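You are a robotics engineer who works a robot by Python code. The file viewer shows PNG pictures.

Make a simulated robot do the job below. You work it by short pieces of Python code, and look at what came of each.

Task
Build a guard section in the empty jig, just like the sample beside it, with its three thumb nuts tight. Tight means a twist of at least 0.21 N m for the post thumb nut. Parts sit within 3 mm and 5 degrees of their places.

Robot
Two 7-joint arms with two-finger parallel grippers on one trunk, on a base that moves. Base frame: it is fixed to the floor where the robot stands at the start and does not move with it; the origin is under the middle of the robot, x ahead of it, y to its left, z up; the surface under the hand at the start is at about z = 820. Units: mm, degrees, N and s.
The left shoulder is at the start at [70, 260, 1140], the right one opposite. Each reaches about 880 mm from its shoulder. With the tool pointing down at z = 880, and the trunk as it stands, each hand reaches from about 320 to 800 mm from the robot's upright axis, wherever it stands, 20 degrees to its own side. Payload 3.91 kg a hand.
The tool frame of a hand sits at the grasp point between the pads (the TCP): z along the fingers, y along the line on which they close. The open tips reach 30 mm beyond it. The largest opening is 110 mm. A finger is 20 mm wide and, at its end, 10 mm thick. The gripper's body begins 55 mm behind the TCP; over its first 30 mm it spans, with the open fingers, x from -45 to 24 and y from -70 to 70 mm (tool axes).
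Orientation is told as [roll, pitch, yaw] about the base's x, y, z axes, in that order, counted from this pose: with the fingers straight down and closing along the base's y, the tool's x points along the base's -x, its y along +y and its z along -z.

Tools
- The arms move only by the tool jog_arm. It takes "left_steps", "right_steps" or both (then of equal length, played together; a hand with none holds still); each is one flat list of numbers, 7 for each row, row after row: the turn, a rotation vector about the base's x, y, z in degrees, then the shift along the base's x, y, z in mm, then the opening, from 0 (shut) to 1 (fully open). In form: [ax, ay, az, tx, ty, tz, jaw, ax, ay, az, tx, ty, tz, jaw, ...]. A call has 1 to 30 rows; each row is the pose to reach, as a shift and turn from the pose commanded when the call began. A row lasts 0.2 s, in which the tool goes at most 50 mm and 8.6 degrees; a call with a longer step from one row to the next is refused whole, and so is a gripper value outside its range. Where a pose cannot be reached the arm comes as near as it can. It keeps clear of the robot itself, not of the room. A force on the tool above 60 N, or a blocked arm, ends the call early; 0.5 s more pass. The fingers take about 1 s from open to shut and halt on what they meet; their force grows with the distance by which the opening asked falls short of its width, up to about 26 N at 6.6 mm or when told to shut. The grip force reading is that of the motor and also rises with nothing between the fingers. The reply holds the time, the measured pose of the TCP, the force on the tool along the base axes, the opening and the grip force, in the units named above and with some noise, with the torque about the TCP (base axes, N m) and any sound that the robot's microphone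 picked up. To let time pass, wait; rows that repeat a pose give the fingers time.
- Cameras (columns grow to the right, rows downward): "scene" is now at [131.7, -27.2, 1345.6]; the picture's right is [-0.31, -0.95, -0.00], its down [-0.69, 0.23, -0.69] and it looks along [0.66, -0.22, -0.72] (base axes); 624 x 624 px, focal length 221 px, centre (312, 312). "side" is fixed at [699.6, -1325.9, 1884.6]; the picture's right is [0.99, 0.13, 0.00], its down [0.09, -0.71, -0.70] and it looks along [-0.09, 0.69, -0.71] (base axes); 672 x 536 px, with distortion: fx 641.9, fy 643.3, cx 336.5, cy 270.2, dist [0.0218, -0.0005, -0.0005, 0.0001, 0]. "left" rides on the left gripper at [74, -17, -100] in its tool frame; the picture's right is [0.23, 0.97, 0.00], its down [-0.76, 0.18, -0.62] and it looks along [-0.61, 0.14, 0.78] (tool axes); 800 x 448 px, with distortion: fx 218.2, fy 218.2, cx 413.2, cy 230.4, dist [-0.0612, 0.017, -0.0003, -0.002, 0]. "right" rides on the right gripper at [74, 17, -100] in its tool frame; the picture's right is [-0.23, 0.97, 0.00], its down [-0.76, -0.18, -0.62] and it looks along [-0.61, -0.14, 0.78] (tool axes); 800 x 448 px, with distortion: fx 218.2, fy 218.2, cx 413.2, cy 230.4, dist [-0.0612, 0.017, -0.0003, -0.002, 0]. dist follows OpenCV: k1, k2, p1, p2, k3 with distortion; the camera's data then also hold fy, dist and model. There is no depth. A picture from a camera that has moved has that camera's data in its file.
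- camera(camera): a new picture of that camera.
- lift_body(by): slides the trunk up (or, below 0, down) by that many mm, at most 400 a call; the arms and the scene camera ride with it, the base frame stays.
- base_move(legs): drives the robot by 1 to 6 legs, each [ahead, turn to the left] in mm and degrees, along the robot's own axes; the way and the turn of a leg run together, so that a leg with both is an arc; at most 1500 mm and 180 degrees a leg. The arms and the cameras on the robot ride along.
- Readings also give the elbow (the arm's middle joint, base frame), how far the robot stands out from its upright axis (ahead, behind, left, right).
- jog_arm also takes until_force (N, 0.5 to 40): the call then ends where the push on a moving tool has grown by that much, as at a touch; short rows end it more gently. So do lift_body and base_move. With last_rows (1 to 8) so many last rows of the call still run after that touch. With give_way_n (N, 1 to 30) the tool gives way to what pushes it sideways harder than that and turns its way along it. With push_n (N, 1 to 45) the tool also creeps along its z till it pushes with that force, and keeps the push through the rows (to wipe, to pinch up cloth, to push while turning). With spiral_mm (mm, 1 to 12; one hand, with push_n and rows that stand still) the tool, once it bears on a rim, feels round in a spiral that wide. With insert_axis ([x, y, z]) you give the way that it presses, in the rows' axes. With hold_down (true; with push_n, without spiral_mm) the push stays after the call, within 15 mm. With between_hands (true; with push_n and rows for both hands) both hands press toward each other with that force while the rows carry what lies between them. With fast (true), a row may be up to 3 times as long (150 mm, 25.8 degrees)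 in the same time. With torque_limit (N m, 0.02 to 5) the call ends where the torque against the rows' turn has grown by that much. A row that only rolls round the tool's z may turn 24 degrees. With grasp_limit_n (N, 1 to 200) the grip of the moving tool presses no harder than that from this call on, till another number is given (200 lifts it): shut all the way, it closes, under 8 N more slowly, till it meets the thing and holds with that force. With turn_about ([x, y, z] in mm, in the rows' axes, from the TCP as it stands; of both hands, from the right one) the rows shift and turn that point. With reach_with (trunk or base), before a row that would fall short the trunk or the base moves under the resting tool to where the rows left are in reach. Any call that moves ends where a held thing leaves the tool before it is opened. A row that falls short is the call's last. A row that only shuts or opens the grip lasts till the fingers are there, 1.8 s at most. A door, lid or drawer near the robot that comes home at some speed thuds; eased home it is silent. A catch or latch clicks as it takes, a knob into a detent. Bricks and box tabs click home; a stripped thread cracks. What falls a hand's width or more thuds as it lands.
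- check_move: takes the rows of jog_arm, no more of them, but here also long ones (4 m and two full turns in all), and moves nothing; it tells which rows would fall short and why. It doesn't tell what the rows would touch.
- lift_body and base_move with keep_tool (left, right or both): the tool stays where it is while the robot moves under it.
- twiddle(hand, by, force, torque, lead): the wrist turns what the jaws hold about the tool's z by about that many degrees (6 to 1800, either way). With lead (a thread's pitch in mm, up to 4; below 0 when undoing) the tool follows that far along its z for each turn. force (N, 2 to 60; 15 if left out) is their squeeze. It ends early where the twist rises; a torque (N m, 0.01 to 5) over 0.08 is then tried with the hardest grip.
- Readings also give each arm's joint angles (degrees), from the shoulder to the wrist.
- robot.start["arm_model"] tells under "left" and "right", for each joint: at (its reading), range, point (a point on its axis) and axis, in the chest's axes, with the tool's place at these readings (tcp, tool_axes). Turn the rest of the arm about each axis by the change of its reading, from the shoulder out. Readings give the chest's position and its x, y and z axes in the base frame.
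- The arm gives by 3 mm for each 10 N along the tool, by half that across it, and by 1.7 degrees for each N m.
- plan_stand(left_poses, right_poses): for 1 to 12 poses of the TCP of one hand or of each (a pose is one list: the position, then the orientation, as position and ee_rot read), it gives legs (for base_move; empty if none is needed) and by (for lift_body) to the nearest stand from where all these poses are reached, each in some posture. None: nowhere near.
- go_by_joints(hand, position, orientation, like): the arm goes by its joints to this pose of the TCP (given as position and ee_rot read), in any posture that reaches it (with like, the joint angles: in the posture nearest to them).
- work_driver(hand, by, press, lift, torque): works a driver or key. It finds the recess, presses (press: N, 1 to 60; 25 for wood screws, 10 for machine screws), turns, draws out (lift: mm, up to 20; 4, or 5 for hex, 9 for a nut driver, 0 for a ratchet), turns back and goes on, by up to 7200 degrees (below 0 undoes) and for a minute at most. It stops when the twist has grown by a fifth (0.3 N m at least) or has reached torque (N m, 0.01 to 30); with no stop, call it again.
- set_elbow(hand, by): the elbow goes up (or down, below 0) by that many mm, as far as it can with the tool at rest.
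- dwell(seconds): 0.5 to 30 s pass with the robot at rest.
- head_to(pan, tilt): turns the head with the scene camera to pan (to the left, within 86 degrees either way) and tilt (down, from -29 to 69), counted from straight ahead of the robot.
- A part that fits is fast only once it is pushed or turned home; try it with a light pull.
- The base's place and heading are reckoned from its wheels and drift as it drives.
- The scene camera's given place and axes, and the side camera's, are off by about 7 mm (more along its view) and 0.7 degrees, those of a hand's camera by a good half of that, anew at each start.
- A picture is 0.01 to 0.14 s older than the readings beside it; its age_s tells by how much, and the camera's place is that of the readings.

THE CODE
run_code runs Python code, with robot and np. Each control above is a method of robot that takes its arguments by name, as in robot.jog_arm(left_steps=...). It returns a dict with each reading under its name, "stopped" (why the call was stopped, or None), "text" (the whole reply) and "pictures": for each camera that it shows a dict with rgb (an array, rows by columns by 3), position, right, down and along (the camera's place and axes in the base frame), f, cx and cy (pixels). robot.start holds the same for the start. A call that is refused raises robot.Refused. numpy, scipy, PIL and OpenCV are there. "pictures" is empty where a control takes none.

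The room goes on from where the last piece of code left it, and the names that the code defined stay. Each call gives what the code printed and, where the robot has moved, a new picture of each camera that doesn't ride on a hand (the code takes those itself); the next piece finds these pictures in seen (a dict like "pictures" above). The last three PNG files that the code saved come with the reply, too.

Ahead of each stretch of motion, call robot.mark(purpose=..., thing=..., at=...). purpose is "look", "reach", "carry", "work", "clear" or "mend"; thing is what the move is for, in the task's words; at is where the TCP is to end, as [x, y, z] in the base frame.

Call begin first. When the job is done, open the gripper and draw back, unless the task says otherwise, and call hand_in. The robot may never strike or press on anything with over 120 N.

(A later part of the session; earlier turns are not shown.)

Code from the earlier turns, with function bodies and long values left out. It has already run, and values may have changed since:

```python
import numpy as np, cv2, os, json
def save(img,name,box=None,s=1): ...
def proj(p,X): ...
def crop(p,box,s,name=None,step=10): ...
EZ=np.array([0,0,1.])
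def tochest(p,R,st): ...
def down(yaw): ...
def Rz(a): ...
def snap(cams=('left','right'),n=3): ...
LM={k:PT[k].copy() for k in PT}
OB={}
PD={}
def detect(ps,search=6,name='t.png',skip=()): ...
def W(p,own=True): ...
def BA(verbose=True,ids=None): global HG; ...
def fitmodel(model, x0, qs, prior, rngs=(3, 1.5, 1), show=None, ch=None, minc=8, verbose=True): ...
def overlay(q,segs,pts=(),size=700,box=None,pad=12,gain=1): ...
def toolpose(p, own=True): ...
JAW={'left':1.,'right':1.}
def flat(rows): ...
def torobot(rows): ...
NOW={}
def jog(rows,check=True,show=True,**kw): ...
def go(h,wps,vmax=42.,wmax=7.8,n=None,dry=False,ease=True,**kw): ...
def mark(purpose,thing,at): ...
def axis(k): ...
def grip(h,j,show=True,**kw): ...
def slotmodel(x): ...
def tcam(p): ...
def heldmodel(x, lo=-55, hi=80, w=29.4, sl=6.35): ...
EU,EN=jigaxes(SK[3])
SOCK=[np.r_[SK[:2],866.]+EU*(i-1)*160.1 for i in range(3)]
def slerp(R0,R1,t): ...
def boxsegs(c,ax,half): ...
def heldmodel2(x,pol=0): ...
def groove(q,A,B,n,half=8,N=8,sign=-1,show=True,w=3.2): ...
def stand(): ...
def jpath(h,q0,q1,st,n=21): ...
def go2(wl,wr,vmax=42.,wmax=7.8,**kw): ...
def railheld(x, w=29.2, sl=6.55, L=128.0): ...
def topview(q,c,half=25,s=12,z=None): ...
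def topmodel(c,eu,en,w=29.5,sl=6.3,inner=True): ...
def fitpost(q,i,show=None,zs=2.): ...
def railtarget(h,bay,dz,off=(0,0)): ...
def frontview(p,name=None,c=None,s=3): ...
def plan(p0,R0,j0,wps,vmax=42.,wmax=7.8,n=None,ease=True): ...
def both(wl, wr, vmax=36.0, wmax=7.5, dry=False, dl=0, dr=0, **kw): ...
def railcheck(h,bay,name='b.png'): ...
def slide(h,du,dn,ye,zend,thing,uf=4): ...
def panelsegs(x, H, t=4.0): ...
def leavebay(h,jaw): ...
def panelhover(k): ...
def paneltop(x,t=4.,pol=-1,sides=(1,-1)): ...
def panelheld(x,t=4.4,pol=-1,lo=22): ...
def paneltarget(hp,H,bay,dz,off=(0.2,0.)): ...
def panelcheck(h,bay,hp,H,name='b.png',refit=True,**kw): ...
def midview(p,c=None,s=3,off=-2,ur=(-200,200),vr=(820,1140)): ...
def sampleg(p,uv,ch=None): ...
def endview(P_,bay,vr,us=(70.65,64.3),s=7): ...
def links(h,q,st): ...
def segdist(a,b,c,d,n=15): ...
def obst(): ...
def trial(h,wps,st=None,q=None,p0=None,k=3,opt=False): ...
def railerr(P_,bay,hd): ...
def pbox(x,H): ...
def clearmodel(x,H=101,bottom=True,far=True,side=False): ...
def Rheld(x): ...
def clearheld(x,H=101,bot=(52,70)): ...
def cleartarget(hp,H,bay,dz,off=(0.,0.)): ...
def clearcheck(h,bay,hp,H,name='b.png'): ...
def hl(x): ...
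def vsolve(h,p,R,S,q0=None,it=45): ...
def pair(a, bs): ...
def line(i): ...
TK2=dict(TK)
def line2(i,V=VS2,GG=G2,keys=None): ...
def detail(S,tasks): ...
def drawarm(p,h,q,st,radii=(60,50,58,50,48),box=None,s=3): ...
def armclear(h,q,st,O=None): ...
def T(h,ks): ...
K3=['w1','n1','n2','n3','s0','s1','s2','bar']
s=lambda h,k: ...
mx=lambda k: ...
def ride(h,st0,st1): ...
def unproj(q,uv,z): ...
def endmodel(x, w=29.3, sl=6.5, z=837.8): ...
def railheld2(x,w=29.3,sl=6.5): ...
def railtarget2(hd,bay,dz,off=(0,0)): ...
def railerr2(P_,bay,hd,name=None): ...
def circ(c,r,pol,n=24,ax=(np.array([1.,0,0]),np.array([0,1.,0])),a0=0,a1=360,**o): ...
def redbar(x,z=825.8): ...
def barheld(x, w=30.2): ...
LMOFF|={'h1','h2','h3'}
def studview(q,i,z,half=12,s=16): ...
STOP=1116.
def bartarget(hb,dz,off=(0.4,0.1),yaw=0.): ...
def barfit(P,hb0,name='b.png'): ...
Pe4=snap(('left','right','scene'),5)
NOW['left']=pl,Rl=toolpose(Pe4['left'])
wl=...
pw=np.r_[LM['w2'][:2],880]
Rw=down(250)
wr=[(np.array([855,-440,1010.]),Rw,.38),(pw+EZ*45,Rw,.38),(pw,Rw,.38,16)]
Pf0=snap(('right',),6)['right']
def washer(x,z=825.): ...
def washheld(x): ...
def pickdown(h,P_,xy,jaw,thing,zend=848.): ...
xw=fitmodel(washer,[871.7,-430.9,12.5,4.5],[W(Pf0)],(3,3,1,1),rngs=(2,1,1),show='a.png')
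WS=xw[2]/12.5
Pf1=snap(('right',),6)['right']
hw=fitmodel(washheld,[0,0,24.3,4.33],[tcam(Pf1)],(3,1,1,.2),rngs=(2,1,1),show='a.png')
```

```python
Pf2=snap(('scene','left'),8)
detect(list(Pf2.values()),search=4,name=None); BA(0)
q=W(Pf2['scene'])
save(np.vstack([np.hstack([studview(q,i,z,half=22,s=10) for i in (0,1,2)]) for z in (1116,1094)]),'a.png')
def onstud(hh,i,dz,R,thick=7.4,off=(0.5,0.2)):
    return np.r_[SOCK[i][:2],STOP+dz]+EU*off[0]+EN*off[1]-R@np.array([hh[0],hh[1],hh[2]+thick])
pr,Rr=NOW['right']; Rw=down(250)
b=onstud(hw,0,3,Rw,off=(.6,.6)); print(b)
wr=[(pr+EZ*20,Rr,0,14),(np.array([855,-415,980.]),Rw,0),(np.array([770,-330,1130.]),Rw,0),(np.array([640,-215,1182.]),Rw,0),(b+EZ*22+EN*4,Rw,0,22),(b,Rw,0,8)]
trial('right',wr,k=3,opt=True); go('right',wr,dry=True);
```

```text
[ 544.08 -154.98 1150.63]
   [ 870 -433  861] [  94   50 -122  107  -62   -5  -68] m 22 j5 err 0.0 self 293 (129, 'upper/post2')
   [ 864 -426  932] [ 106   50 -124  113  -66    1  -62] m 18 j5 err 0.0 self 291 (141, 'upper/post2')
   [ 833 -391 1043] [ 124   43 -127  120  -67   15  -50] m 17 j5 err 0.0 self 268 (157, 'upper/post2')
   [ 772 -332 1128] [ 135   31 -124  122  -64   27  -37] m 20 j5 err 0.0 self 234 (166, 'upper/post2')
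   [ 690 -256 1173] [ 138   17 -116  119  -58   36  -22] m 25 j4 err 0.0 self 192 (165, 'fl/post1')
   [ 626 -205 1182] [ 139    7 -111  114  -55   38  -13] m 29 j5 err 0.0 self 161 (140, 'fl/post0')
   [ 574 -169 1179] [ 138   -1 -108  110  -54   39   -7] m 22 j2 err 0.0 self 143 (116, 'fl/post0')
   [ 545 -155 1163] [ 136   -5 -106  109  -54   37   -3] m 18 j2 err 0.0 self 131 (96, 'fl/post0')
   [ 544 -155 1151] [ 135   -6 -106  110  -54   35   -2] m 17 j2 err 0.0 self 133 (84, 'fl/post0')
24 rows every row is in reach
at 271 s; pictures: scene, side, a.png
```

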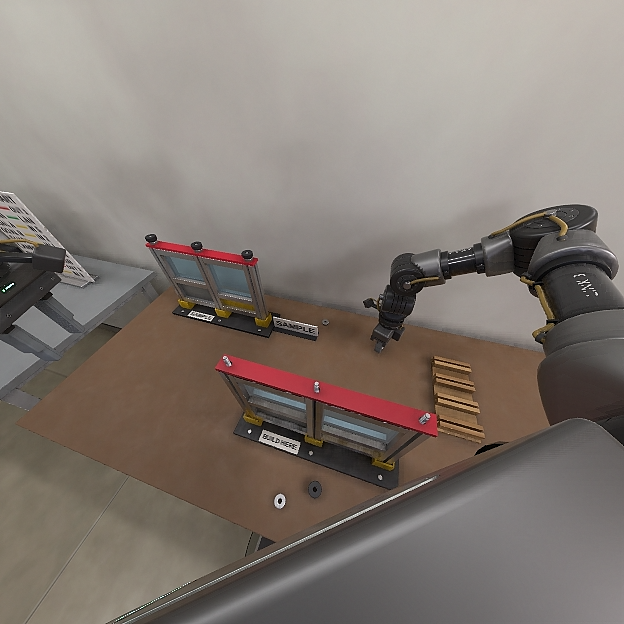

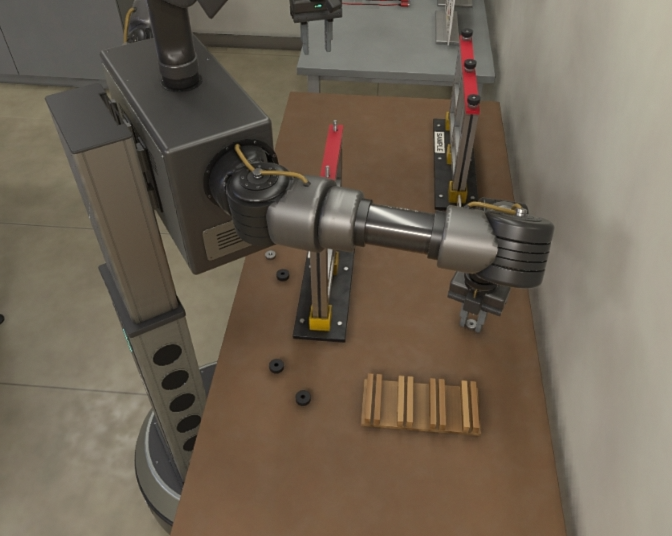

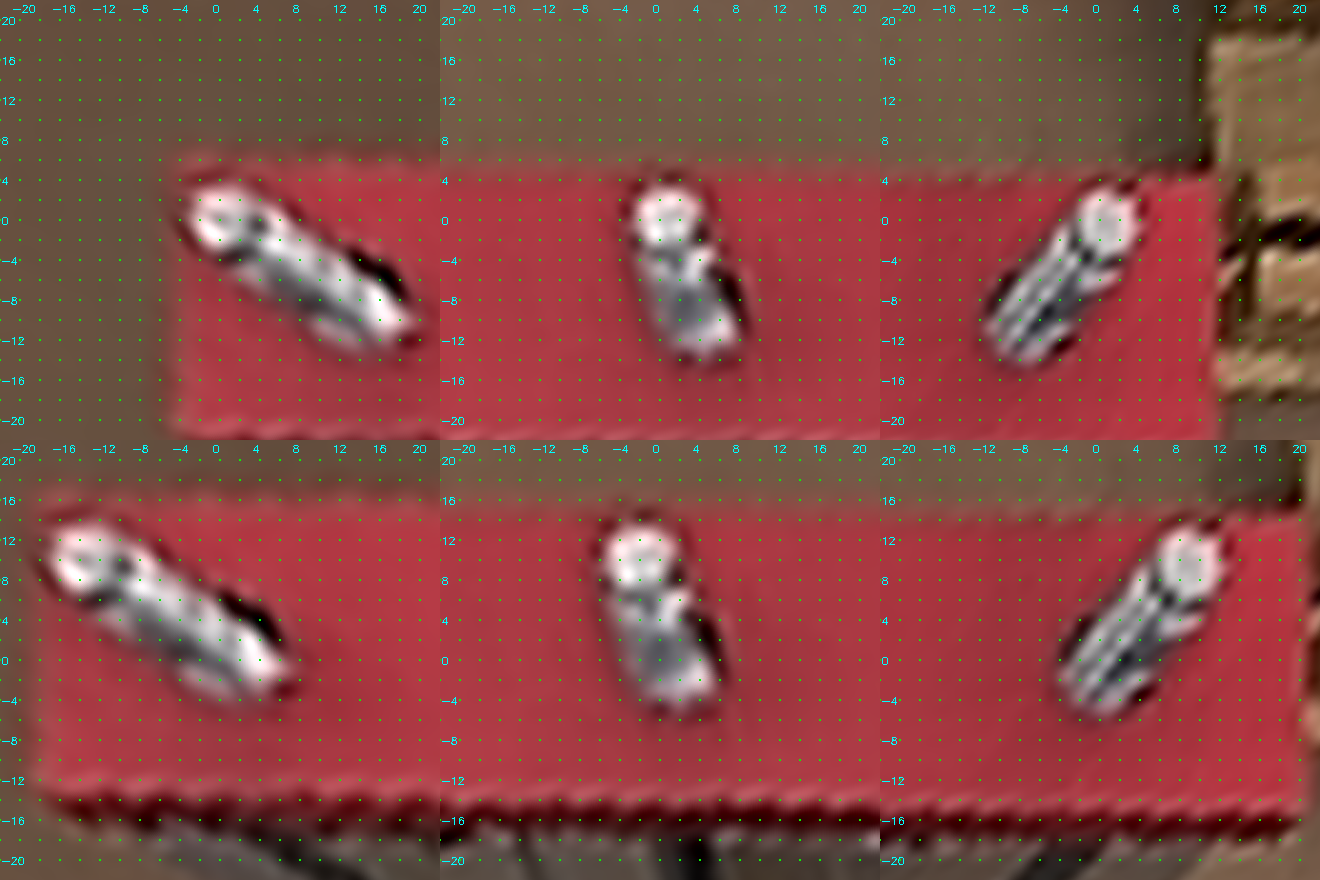

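```python
STUD=[np.r_[SOCK[i][:2],STOP]+EU*u+EN*n for i,(u,n) in enumerate(((.3,.3),(.6,.1),(.6,-.3)))]
def onstud(hh,i,dz,R,thick=7.4): return STUD[i]+EZ*dz-R@np.array([hh[0],hh[1],hh[2]+thick])
b=onstud(hw,0,3,Rw); wr[-2:]=[(b+EZ*22+EN*4,Rw,0,22),(b,Rw,0,8)]
mark('carry','washer (left stud)',b-EZ*24)
r=go('right',wr)
def ringcheck(h,i,hh,thick,name='a.png',R0=12.,model=None,prior=(3,1,.05,.05),skip=(),**kw):
    P_=snap((h,),8)[h]; detect([P_],search=4,name=None,skip=skip); BA(0); print(list(OB[P_['id']]),PD.get(P_['id']))
    h2=fitmodel(model or washheld,hh,[tcam(P_)],prior,rngs=(1.5,1),**kw)
    p,R=toolpose(P_); c=p+R@np.r_[h2[:2],h2[2]+thick]; d=c-STUD[i]; print('ring foot against the stud tip: EU %.2f EN %.2f above %.2f'%(d@EU,d@EN,d[2]))
    q=W(P_); t=np.linspace(0,2*np.pi,25); cs=lambda c,r:[(c+r*np.array([np.cos(a),np.sin(a),0]),c+r*np.array([np.cos(b),np.sin(b),0])) for a,b in zip(t[:-1],t[1:])]
    sg=cs(STUD[i],3.2)+cs(STUD[i]-EZ*22,4)+cs(c,4.35)+boxsegs(np.r_[SOCK[1][:2],1090]+EU*.9+EN*.5,np.array([Rz(-.3)@EU,Rz(-.3)@EN,EZ]),(180,15,4))
    u=proj(q,c); box=(int(u[0]-42),int(u[1]-58),int(u[0]+42),int(u[1]+42))
    save(np.hstack([overlay(q,sg,size=850,box=box,gain=1.4),overlay(q,[],size=850,box=box,gain=1.4)]),name)
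    NOW[h]=(p,R); return P_,h2,d
Pf3,h2,d=ringcheck('right',0,hw,7.4)
```

```text
t=276.6 stop=None
 L p=[475.5, 83.1, 1179.6] e=[-0.1, 0.1, 111.9] F=[-0.1, -0.3, -0.6] T=[-0.02, 0.01, -0.01] w=41.9 g=0.1 q=[139, 36, -122, 116, -73, 34, -121]
 R p=[547.5, -150.7, 1150.9] e=[0.1, 0.3, -109.7] F=[0.6, 0.3, -0.5] T=[0.01, 0.01, -0.01] w=22.8 g=25.6 q=[128, -5, -97, 108, -66, 32, -5]
 base [279.6, -411.0, 37.2] chest [278.0, -412.7, 1239.6]
 right joints allow a turn about the tool's z of: [180.0, -170.0]
 stops so far: 1, the hardest at 64 N
  right aim [ 543.76 -154.69 1150.63] read [ 543.48 -154.3  1150.9 ] rot err [ 0.25 -0.2   0.43]
['j1f', 'j1n', 'j2f', 'j3f', 'n1'] [ 0.05  0.04  0.07  0.42 -0.22  0.02]
fit [ 0.8  -0.1  24.23  4.42] sd [0.07 0.06 0.05 0.04]
ring foot against the stud tip: EU -0.97 EN 0.23 above 2.96
at 277 s; pictures: scene, side, a.png
```

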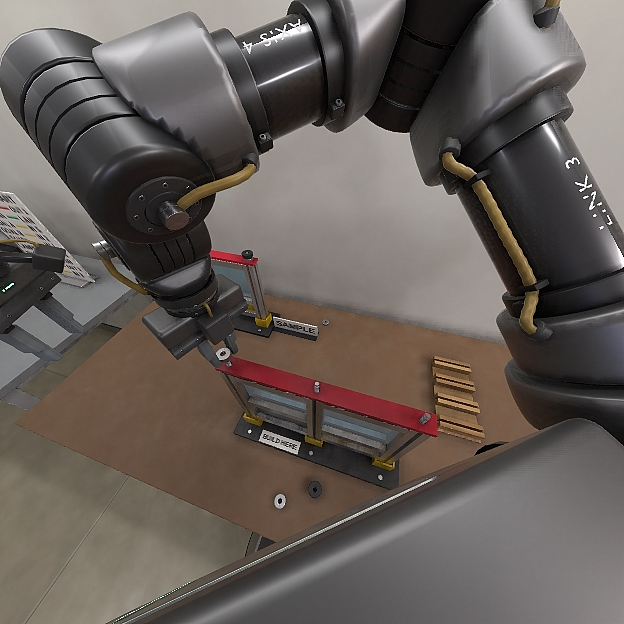

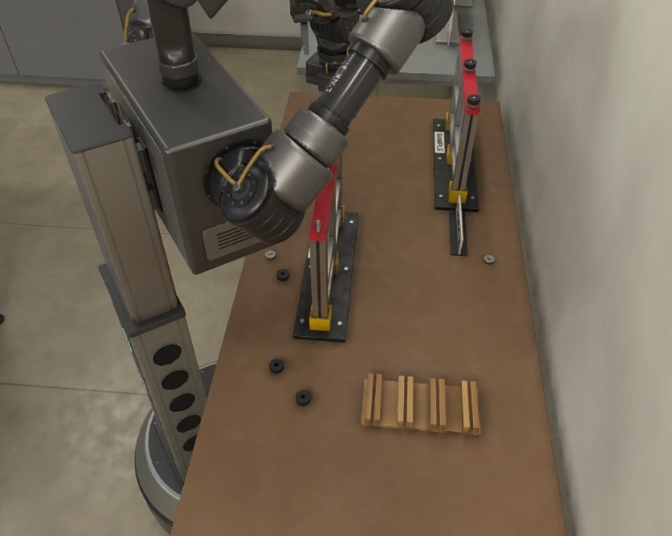

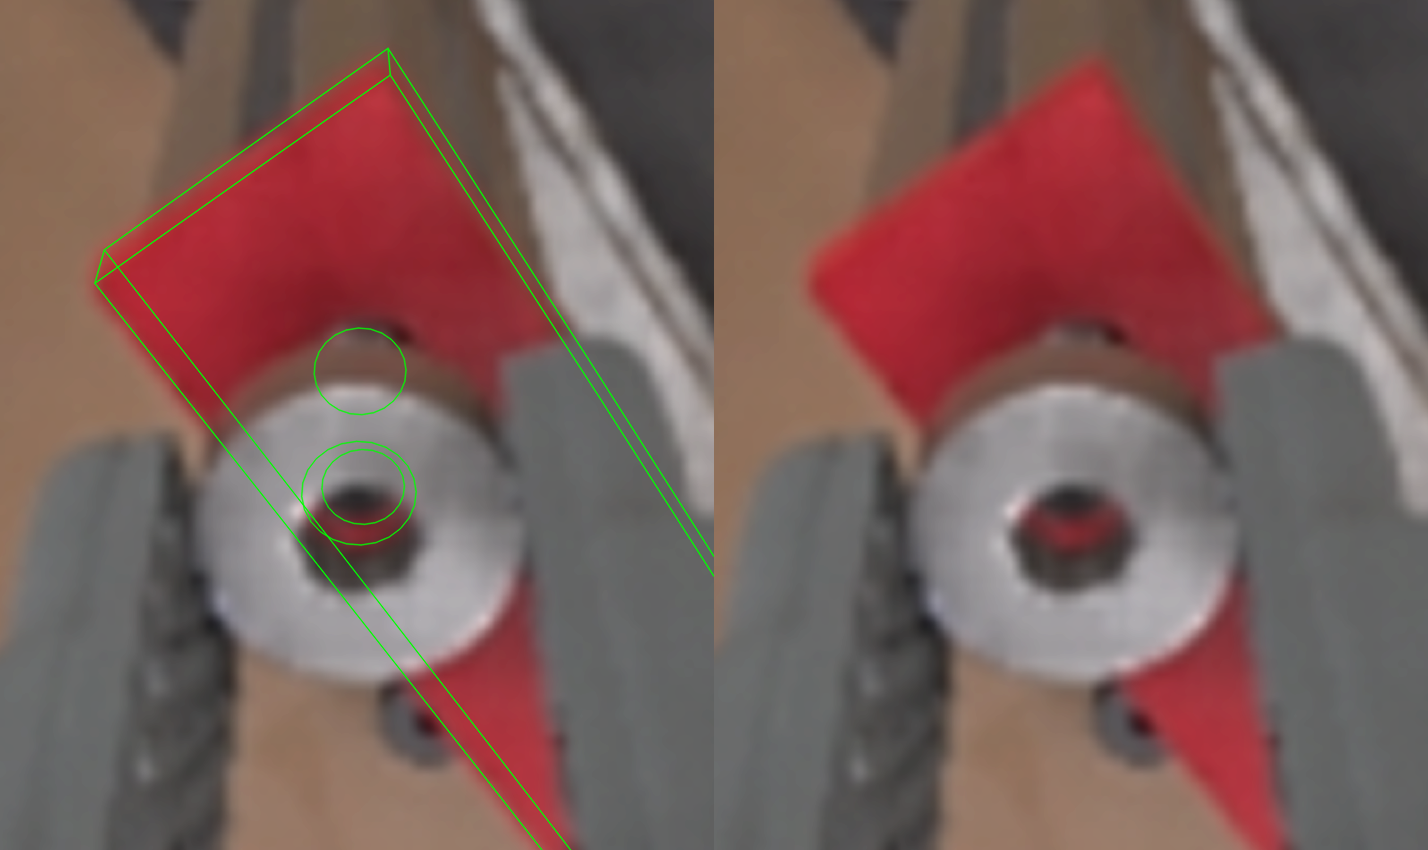

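```python
Pf4=snap(('scene',),8)['scene']; detect([Pf4],search=4,name=None); BA(0)
p,R=NOW['right']; top=p+R@h2[:3]; print(top[2])
xs=fitmodel(lambda x:washer(x,top[2]),np.r_[top[:2],11.9,4.4],[W(Pf4)],(3,3,.3,.3),rngs=(2,1.2,1),show='a.png'); dd=np.r_[xs[:2],0]-STUD[0]; print('scene: EU %.2f EN %.2f'%(dd@EU,dd@EN))
```

```text
1126.357393596607
fit [ 544.41 -153.54   11.7     4.35] sd [0.13 0.13 0.12 0.13]
scene: EU -0.42 EN 0.62
at 277 s; pictures: a.png
```

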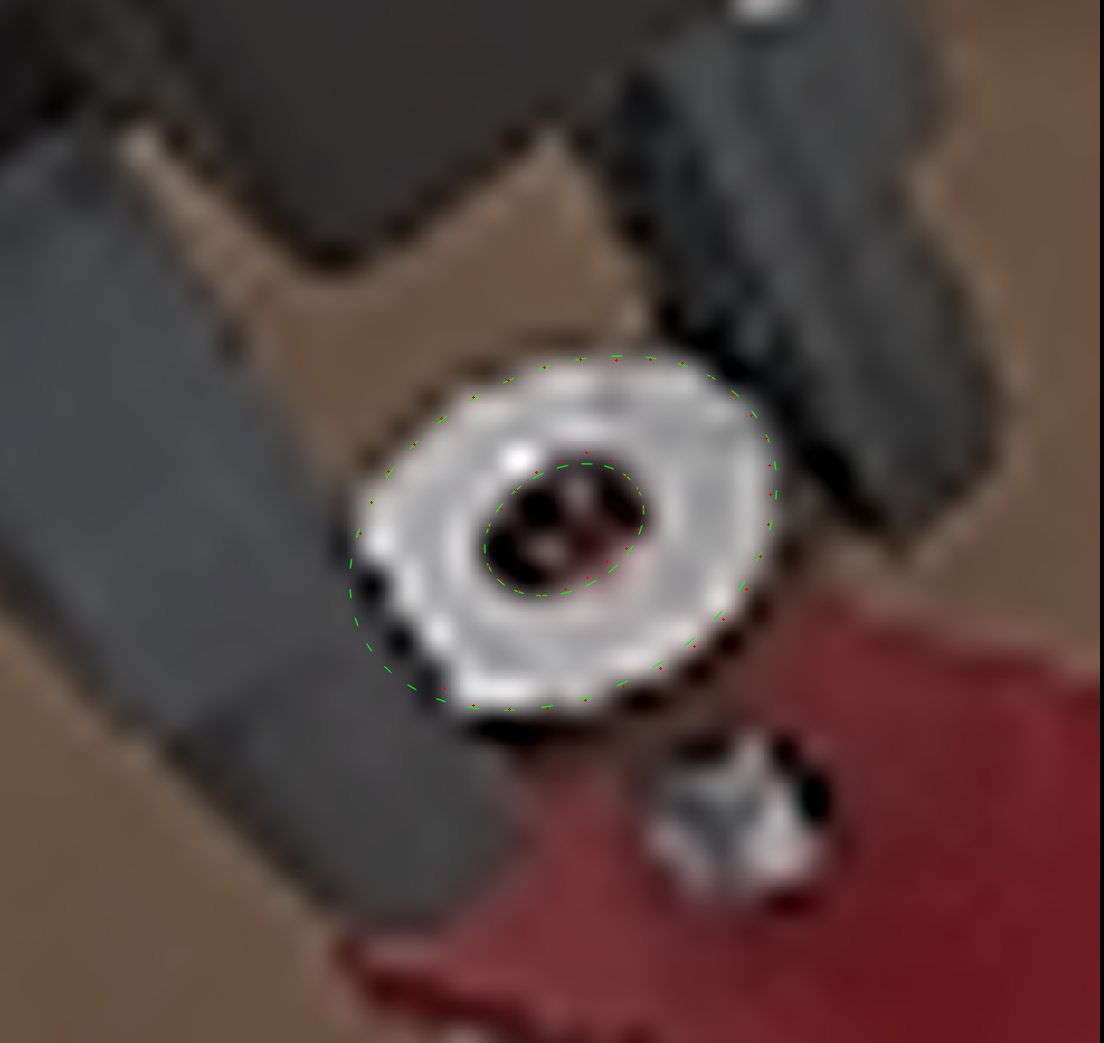

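```python
def ringdown(h,du,dn,depth,uf=3,first=7,v2=5):
    p,R=NOW[h]; p1=p-EU*du-EN*dn
    rows=plan(p,R,JAW[h],[(p1-EZ*1.2,R,JAW[h],2),(p1-EZ*first,R,JAW[h],2),(p1-EZ*(depth-4),R,JAW[h],v2),(p1-EZ*depth,R,JAW[h],2)],5.,7.8)
    return jog({h:rows},until_force=uf)
r=ringdown('right',-.5,.35,26.5)
Pf5=snap(('right',),4)['right']; save(crop(Pf5,(340,130,490,260),7,step=0),'a.png')
```

```text
t=279.3 stop=stopped in row 10 (right hand): the force on the tool changed by as much as was asked; the commanded pose now lies on the row's line, as far along as the tool got
 L p=[475.4, 83.1, 1179.5] e=[0.0, 0.1, 111.9] F=[0.5, 0.1, -0.4] T=[-0.02, -0.02, 0.0] w=41.9 g=0.0 q=[139, 36, -122, 116, -73, 34, -121]
 R p=[546.7, -148.8, 1126.6] e=[0.0, 0.3, -109.7] F=[-0.4, -1.1, 0.5] T=[0.03, 0.02, 0.01] w=22.8 g=25.8 q=[126, -6, -99, 110, -65, 29, -4]
 base [279.6, -411.0, 37.2] chest [279.5, -413.5, 1239.7]
 right joints allow a turn about the tool's z of: [180.0, -170.0]
 stops so far: 1, the hardest at 64 N
 stopped in row 10 (right hand): the force on the tool changed by as much as was asked; the commanded pose now lies on the row's line, as far along as the tool got
  right aim [ 543.39 -154.44 1124.09] read [ 542.71 -152.38 1126.6 ] rot err [0.03 0.08 0.  ]
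at 279 s; pictures: scene, side, a.png
```

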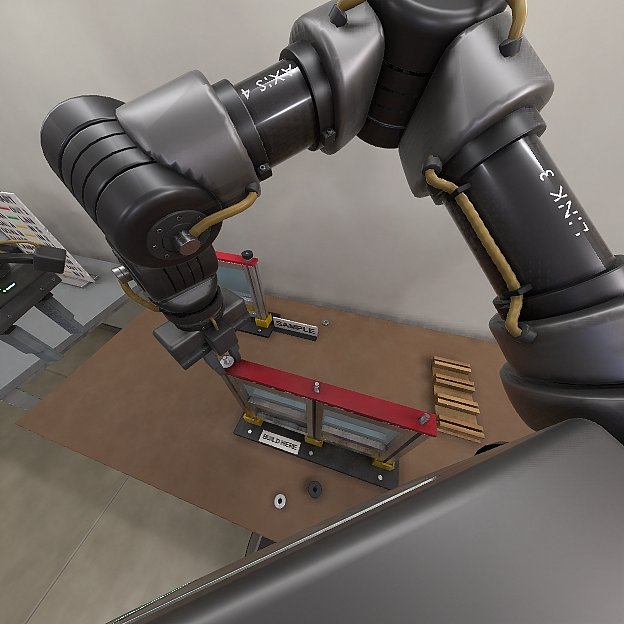

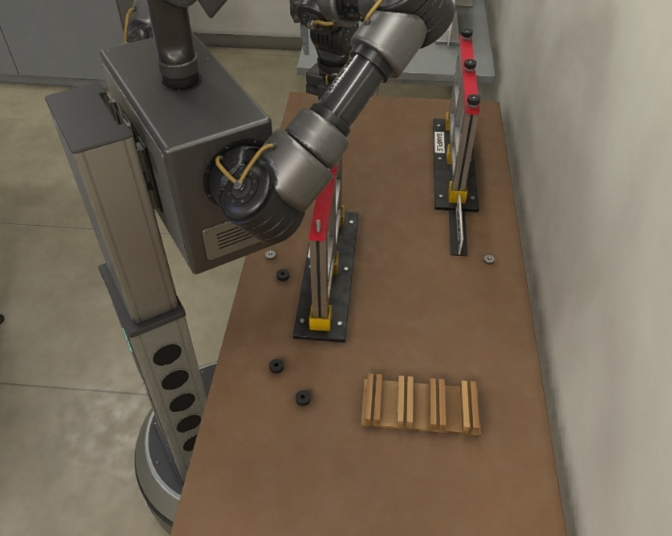

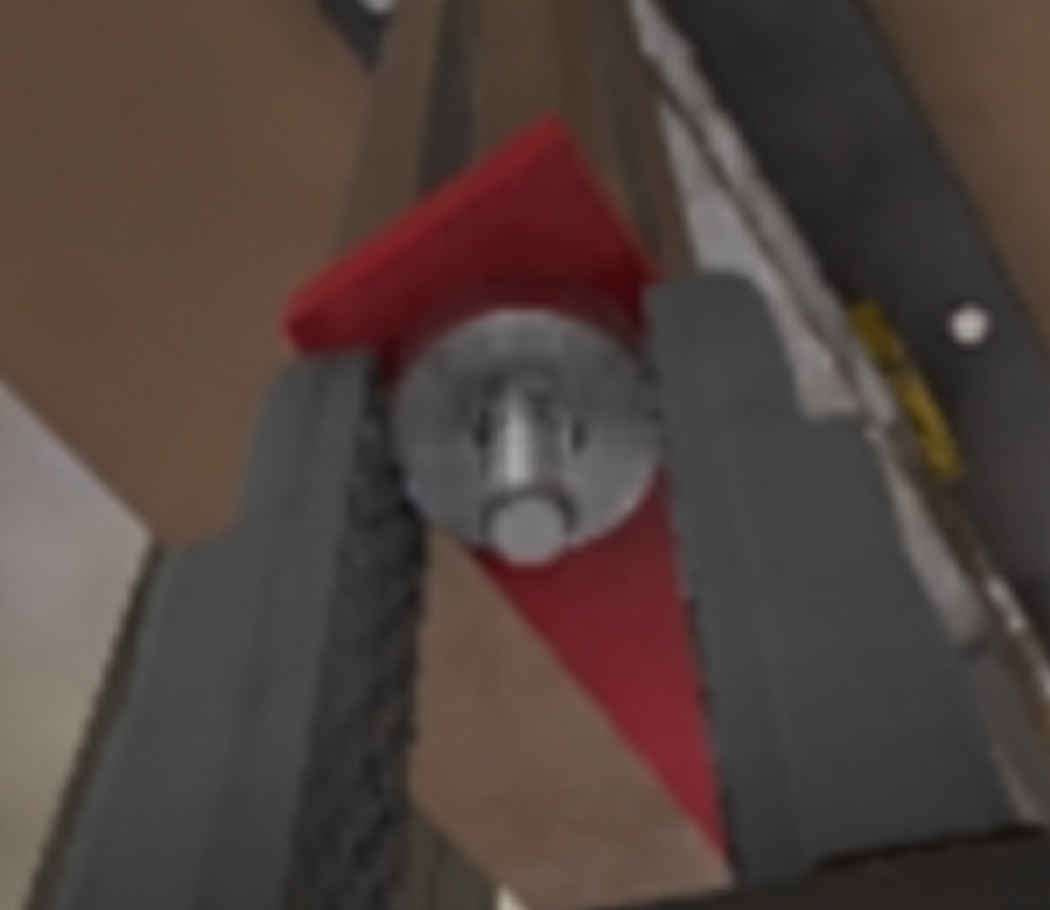

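```python
mark('clear','washer (left stud)',NOW['right'][0]+EZ*35)
r=grip('right',.36,show=False)
pr,Rr=NOW['right']; pw=np.r_[LM['w3'][:2],880]; Rw=down(268)
wr=[(pr+EZ*28,Rr,.36,14),(np.r_[pr[:2],1172]+EN*22,Rr,.36),(np.array([760,-210,1130.]),down(262),.38),(np.array([888,-227,1000.]),Rw,.38),(pw+EZ*45,Rw,.38),(pw,Rw,.38,16)]
trial('right',wr+[(pw-EZ*31,Rw,.38,10)],k=3,opt=True)
mark('reach','washer',pw)
r=go('right',wr)
print(armclear('right',r['right_joint angles'],stand()))
Pf6=snap(('right',),6)['right']
detect([Pf6],search=5,name=None); BA(0); print(list(OB[Pf6['id']]),PD.get(Pf6['id']))
xw=fitmodel(washer,np.r_[LM['w3'][:2],11.9,4.35],[W(Pf6)],(3,3,1,1),rngs=(2,1,1),show='a.png'); print(toolpose(Pf6)[0])
save(Pf6['rgb'],'b.png')
```

```text
[ 543 -152 1137] [ 130   -6 -102  109  -60   32   -3] m 17 j2 err 0.0 self 141 (71, 'fl/post0')
   [ 577 -152 1172] [ 136   -3 -108  106  -56   38   -9] m 20 j2 err 0.0 self 141 (109, 'fl/post0')
   [ 690 -188 1153] [ 134    7 -119  107  -56   36  -31] m 28 j3 err 0.0 self 175 (149, 'fl/post0')
   [ 798 -216 1107] [ 127   15 -126   99  -60   31  -56] m 21 j3 err 0.0 self 201 (149, 'upper/post2')
   [ 878 -226 1017] [ 113   19 -127   85  -62   24  -75] m 20 j3 err 0.0 self 224 (129, 'upper/post2')
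   [ 914 -230  931] [ 101   19 -125   73  -62   18  -85] m 22 j3 err 0.0 self 235 (109, 'upper/post2')
   [ 915 -230  885] [  94   19 -123   69  -61   15  -87] m 23 j5 err 0.0 self 236 (98, 'upper/post2')
   [ 915 -230  855] [  90   18 -122   66  -60   13  -89] m 24 j5 err 0.0 self 235 (91, 'upper/post2')
   [ 915 -230  849] [  89   18 -122   65  -60   12  -90] m 24 j5 err 0.0 self 234 (90, 'upper/post2')
t=284.2 stop=None
 L p=[475.6, 83.1, 1179.6] e=[-0.1, 0.0, 111.9] F=[-0.4, -0.8, -0.8] T=[-0.03, -0.01, 0.0] w=41.9 g=0.0 q=[139, 36, -122, 116, -73, 34, -121]
 R p=[921.1, -227.4, 877.5] e=[0.1, -0.2, -92.5] F=[0.0, 0.7, -0.4] T=[0.02, -0.03, 0.02] w=41.7 g=0.0 q=[95, 18, -126, 69, -58, 16, -86]
 base [279.6, -411.0, 37.2] chest [280.2, -413.5, 1238.6]
 right joints allow a turn about the tool's z of: [270.0, -90.0]
 stops so far: 1, the hardest at 64 N
  right aim [ 914.74 -229.95  880.  ] read [ 917.29 -230.15  877.5 ] rot err [-0.2  -0.09 -0.37]
(98, 'upper/post2')
['j2f', 'w3'] [ 0.01 -0.05  0.03 -0.2  -0.2  -0.23]
fit [ 914.55 -230.27   11.86    4.41] sd [0.05 0.06 0.05 0.06]
[ 916.51 -229.7   878.13]
at 284 s; pictures: scene, side, a.png, b.png
```

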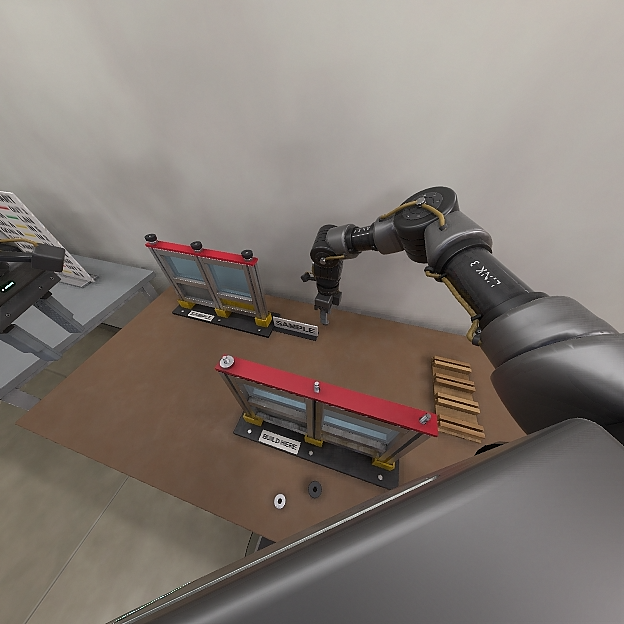

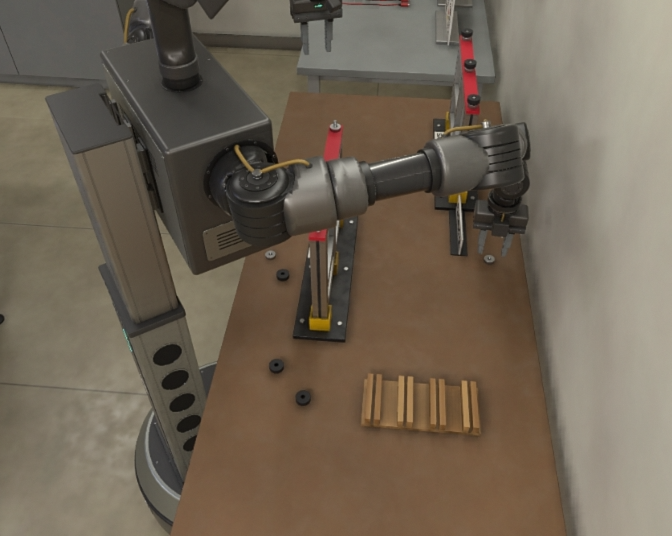

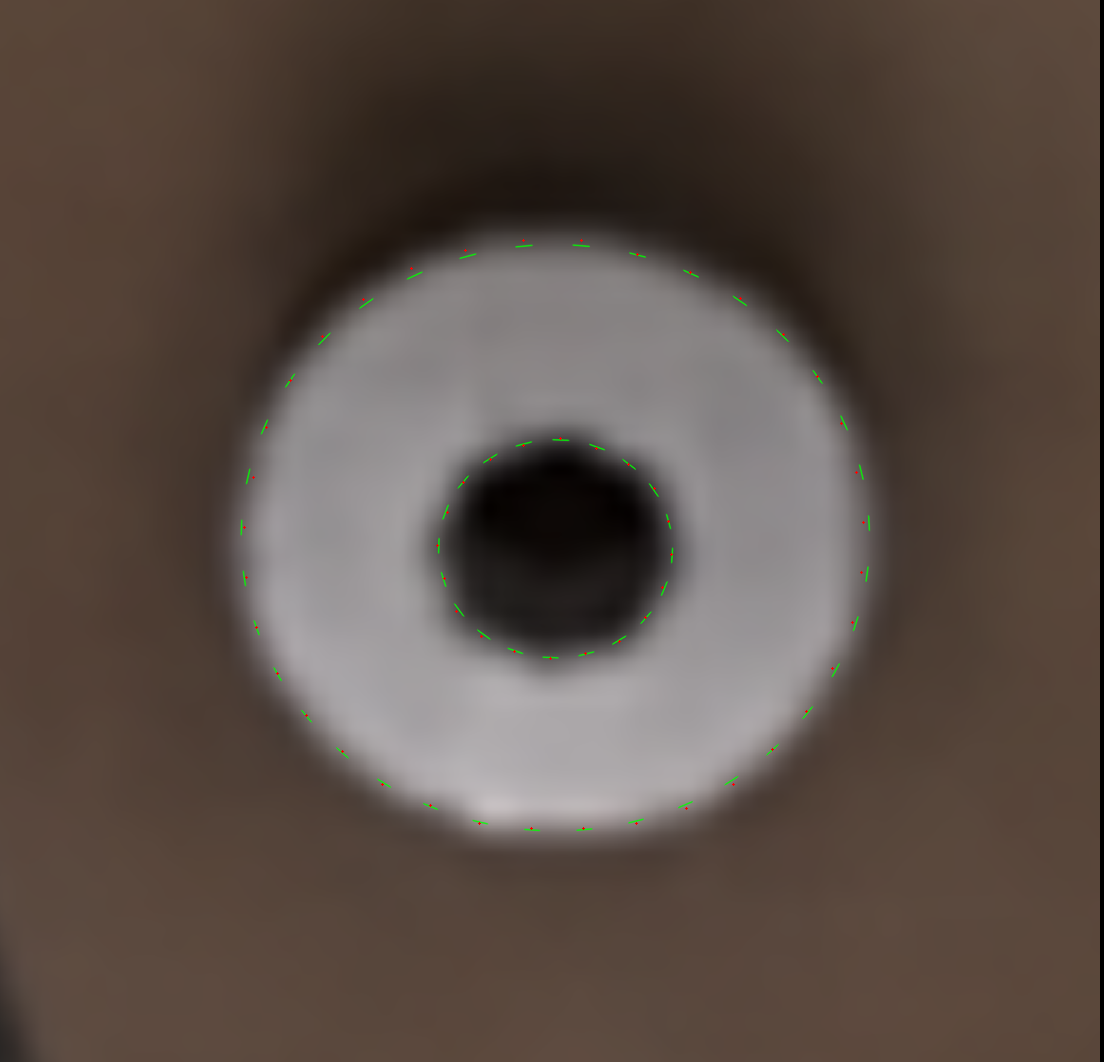

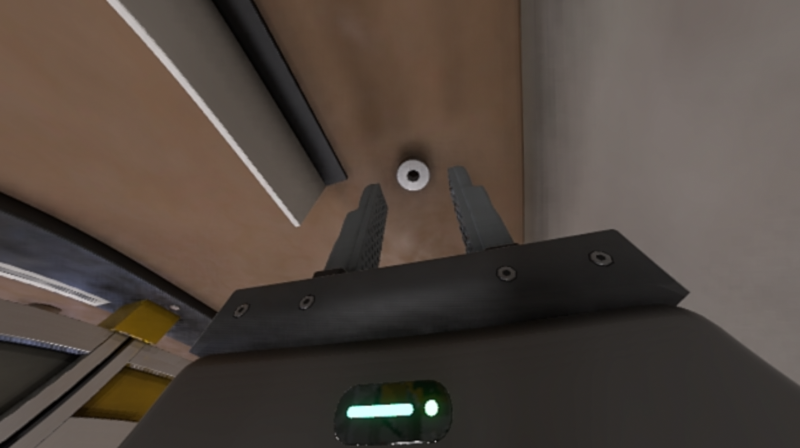

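```python
r=pickdown('right',Pf6,xw[:2],.38,'washer')
r=grip('right',0); LMOFF.add('w3')
Pf7=snap(('right',),6)['right']
hw=fitmodel(washheld,[0,0,24.3,4.4],[tcam(Pf7)],(3,1,1,.2),rngs=(2,1,1),show='a.png')
st=stand(); print(st)
# stands at the end of one reverse arc
C=[]
for d in (200,230,260,290):
    for h1 in (0,5,10,15,20,25):
        a0,a1=np.radians([st[2],h1]); Rr_=-d/(a1-a0); C.append([st[0]+Rr_*(np.sin(a1)-np.sin(a0)),st[1]-Rr_*(np.cos(a1)-np.cos(a0)),h1,1240,d])
C=np.array(C); VC={}
for h in ('left','right'):
    for k in K3[:7]:
        p,yw=TK2[k]; Q,mar,cl,sc=vsolve(h,p,down(yw),C[:,:4]); VC[h,k]=(Q,mar,cl,sc,np.minimum(np.minimum(mar,cl/2),sc/3))
for i in range(len(C)): print(line2(i,VC,C,K3[:7]))
```

```text
t=286.8 stop=stopped in row 9 (right hand): the force on the tool changed by as much as was asked; the commanded pose now lies on the row's line, as far along as the tool got
 L p=[475.5, 83.1, 1179.5] e=[0.0, 0.0, 111.9] F=[-0.3, 0.1, -0.4] T=[0.01, -0.01, -0.01] w=41.9 g=0.0 q=[139, 36, -122, 116, -73, 34, -121]
 R p=[917.8, -229.2, 850.0] e=[0.1, -0.2, -92.5] F=[-0.7, -0.2, 0.8] T=[0.0, 0.04, 0.0] w=41.7 g=0.1 q=[92, 17, -127, 67, -57, 15, -86]
 base [279.6, -411.0, 37.2] chest [280.1, -413.5, 1238.6]
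 right joints allow a turn about the tool's z of: [270.0, -90.0]
 stops so far: 1, the hardest at 64 N
 stopped in row 9 (right hand): the force on the tool changed by as much as was asked; the commanded pose now lies on the row's line, as far along as the tool got
  right aim [ 914.55 -230.27  848.  ] read [ 913.95 -231.94  850.  ] rot err [-0.2  -0.09  0.03]
t=287.3 stop=None
 L p=[475.5, 83.1, 1179.6] e=[-0.1, 0.0, 111.9] F=[1.9, 0.3, 0.0] T=[0.0, -0.04, 0.01] w=41.9 g=0.1 q=[139, 36, -122, 116, -73, 34, -121]
 R p=[917.9, -229.0, 850.1] e=[0.1, -0.2, -92.5] F=[0.0, 0.2, 0.4] T=[-0.01, 0.01, 0.01] w=21.3 g=26.0 q=[92, 17, -127, 67, -57, 15, -86]
 base [279.6, -411.0, 37.2] chest [280.1, -413.5, 1238.6]
 left_mean force: [-0.13, 0.16, 0.52]
 right_mean force: [-0.17, 0.02, 0.61]
 right joints allow a turn about the tool's z of: [270.0, -90.0]
 stops so far: 1, the hardest at 64 N
  right aim [ 913.95 -231.94  850.  ] read [ 914.05 -231.74  850.1 ] rot err [0. 0. 0.]
fit [ 1.02 -0.37 24.96  4.51] sd [0.27 0.09 0.5  0.06]
(np.float64(276.6622802677735), np.float64(-417.65423769082895), np.float64(37.47609722038549), np.float64(1238.6))
[90, -480, 0, 1240, 200] w1:L8 n1:L6 n2:L3/R23 n3:R23 s0:L14 s1:L23 s2:L23/R21
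[92, -489, 5, 1240, 200] w1:L11 n1:L7 n2:R23 n3:R23 s0:L16 s1:L24 s2:L18/R25
[95, -497, 10, 1240, 200] w1:L15 n1:L8/R6 n2:R18 n3:R22 s0:L18 s1:L25/R5 s2:L14/R25
[98, -505, 15, 1240, 200] w1:L18 n1:L9/R9 n2:R14 n3:R21 s0:L19 s1:L25/R10 s2:L9/R25
[101, -513, 20, 1240, 200] w1:L22 n1:L11/R8 n2:R10 n3:R16 s0:L20 s1:L25/R15 s2:L5/R27
[105, -521, 25, 1240, 200] w1:L23/R6 n1:L12/R7 n2:R6 n3:R12 s0:L21 s1:L20/R20 s2:R23
[62, -490, 0, 1240, 230] w1:L12 n1:L7 n2:L5/R23 n3:R23 s0:L13 s1:L22 s2:L22/R18
[65, -499, 5, 1240, 230] w1:L16 n1:L9 n2:R23 n3:R23 s0:L15 s1:L23 s2:L18/R23
[68, -509, 10, 1240, 230] w1:L20 n1:L10/R6 n2:R23 n3:R23 s0:L17 s1:L24 s2:L13/R25
[71, -518, 15, 1240, 230] w1:L23 n1:L11/R9 n2:R20 n3:R22 s0:L18 s1:L24/R7 s2:L9/R25
[75, -527, 20, 1240, 230] w1:L23 n1:L12/R12 n2:R15 n3:R22 s0:L18 s1:L24/R12 s2:L4/R26
[80, -536, 25, 1240, 230] w1:L23/R6 n1:L13/R11 n2:R11 n3:R17 s0:L18 s1:L19/R17 s2:R25
[34, -499, 0, 1240, 260] w1:L17 n1:L9 n2:L6/R24 n3:R23 s0:L12 s1:L21 s2:L22/R14
[37, -510, 5, 1240, 260] w1:L21 n1:L10 n2:R23 n3:R23 s0:L14 s1:L22 s2:L17/R19
[40, -521, 10, 1240, 260] w1:L23 n1:L12/R5 n2:R23 n3:R23 s0:L16 s1:L23 s2:L12/R24
[44, -531, 15, 1240, 260] w1:L23 n1:L13/R9 n2:R23 n3:R23 s0:L16 s1:L23 s2:L7/R24
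[49, -542, 20, 1240, 260] w1:L24 n1:L14/R12 n2:R21 n3:R23 s0:L16 s1:L22/R9 s2:R25
[54, -552, 25, 1240, 260] w1:L24/R6 n1:L15/R15 n2:R17 n3:R22 s0:L16 s1:L17/R14 s2:R24
[6, -509, 0, 1240, 290] w1:L22 n1:L11 n2:L7/R23 n3:R23 s0:L12 s1:L20 s2:L21/R10
[9, -521, 5, 1240, 290] w1:L23 n1:L12 n2:R23 n3:R23 s0:L13 s1:L20 s2:L16/R16
[13, -533, 10, 1240, 290] w1:L23 n1:L13/R3 n2:R23 n3:R23 s0:L14 s1:L20 s2:L11/R21
[18, -545, 15, 1240, 290] w1:L23 n1:L15/R8 n2:R23 n3:R23 s0:L14 s1:L20 s2:L5/R23
[23, -556, 20, 1240, 290] w1:L24 n1:L16/R11 n2:R24 n3:R24 s0:L14 s1:L20/R4 s2:R23
[29, -567, 25, 1240, 290] w1:L24/R5 n1:L17/R15 n2:R22 n3:R23 s0:L12 s1:L14/R11 s2:R23
at 287 s; pictures: scene, side, a.png
```

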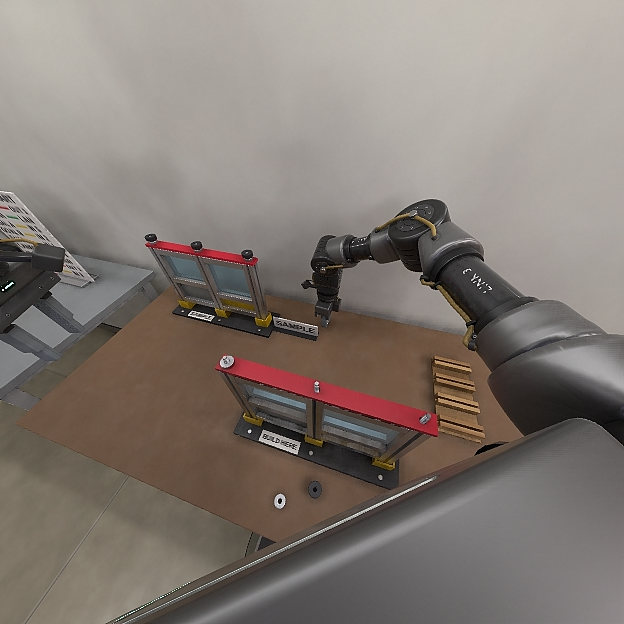

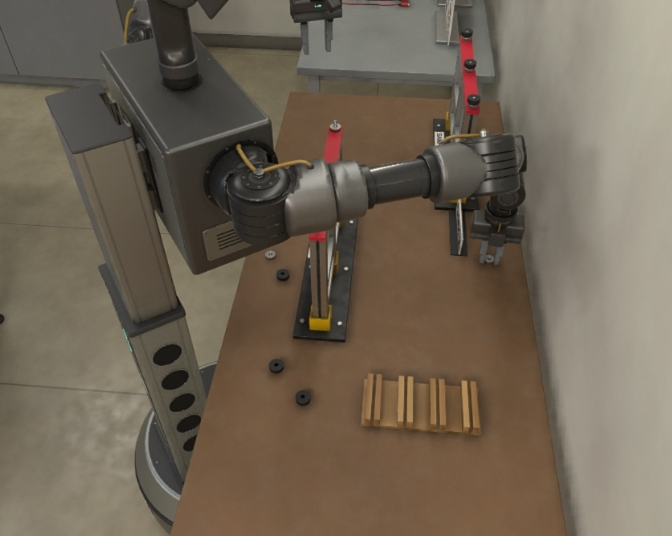

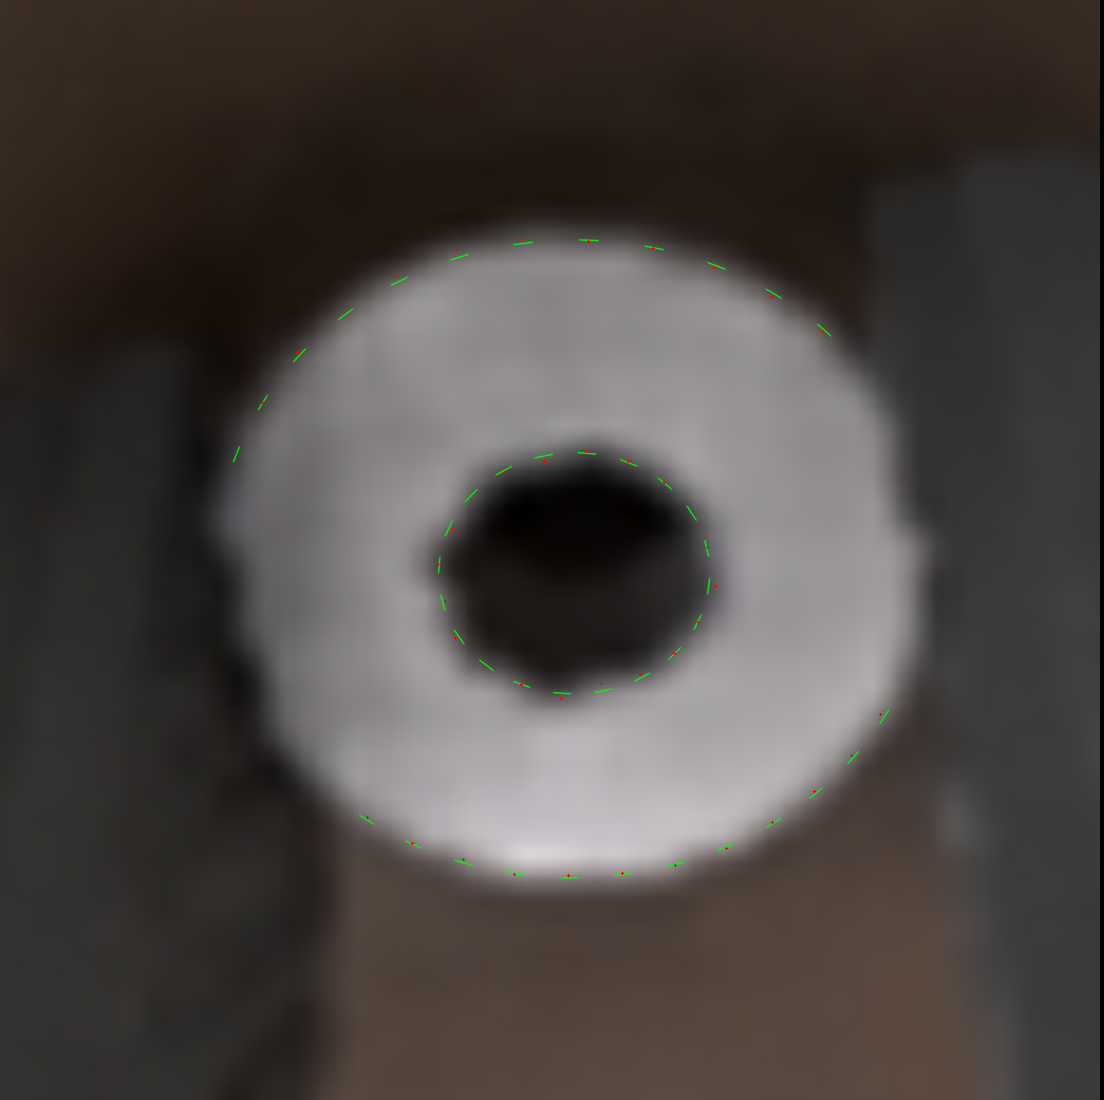

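```python
Ps=snap(('side',),2)['side']; o=np.array([35.4,-465.6,0]); t=np.linspace(0,2*np.pi,49)
sg=[(o+290*np.array([np.cos(a),np.sin(a),0])+EZ*z,o+290*np.array([np.cos(b),np.sin(b),0])+EZ*z) for a,b in zip(t[:-1],t[1:]) for z in (0,200)]
save(overlay(W(Ps),sg,size=900,box=(0,150,400,536)),'a.png'); print(unproj(W(Ps),(2,320),0))
C1=(35.4,-465.6,15.,1240.)
pc,_=tochest(STUD[2]*[1,1,0]+EZ*1175,np.eye(3),C1); pe=np.array([st[0],st[1],1240])+Rz(st[2])@pc; print(pe)
pr,Rr=NOW['right']
wr=[(pr+EZ*22,Rr,0,14),(np.array([900,-230,965.]),Rr,0),(np.array([835,-228,1110.]),down(264),0),(pe,down(260),0)]
trial('right',wr,k=3,opt=True)
mark('carry','washer (right stud)',STUD[2]+EZ*35)
r=go('right',wr)
```

```text
[-752.     51.58]
[ 760.81 -226.72 1175.  ]
   [ 914 -232  861] [  92   18 -124   68  -60   14  -87] m 23 j3 err 0.0 self 235 (93, 'upper/post2')
   [ 907 -231  931] [ 100   20 -123   75  -63   17  -84] m 21 j5 err 0.0 self 236 (108, 'upper/post2')
   [ 870 -229 1049] [ 116   19 -126   88  -65   26  -72] m 19 j5 err 0.0 self 220 (134, 'upper/post2')
   [ 798 -227 1148] [ 131   17 -125   99  -63   36  -56] m 21 j5 err 0.0 self 200 (156, 'upper/post2')
   [ 761 -227 1175] [ 136   15 -123  103  -61   38  -47] m 23 j5 err 0.0 self 194 (163, 'upper/post2')
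t=290.2 stop=None
 L p=[475.9, 83.2, 1179.4] e=[0.0, 0.0, 111.9] F=[-1.0, 0.1, 0.8] T=[0.0, 0.0, -0.03] w=41.9 g=0.2 q=[139, 36, -122, 116, -73, 34, -121]
 R p=[764.2, -221.7, 1174.3] e=[-0.1, 0.0, -99.9] F=[0.3, -0.4, -1.2] T=[-0.01, 0.02, 0.03] w=21.3 g=26.0 q=[132, 17, -116, 102, -69, 36, -50]
 base [279.6, -411.0, 37.2] chest [280.5, -413.4, 1238.9]
 right joints allow a turn about the tool's z of: [220.0, -130.0]
 stops so far: 1, the hardest at 64 N
  right aim [ 760.81 -226.72 1175.  ] read [ 760.34 -224.78 1174.3 ] rot err [0.02 0.1  0.23]
at 290 s; pictures: scene, side, a.png
```

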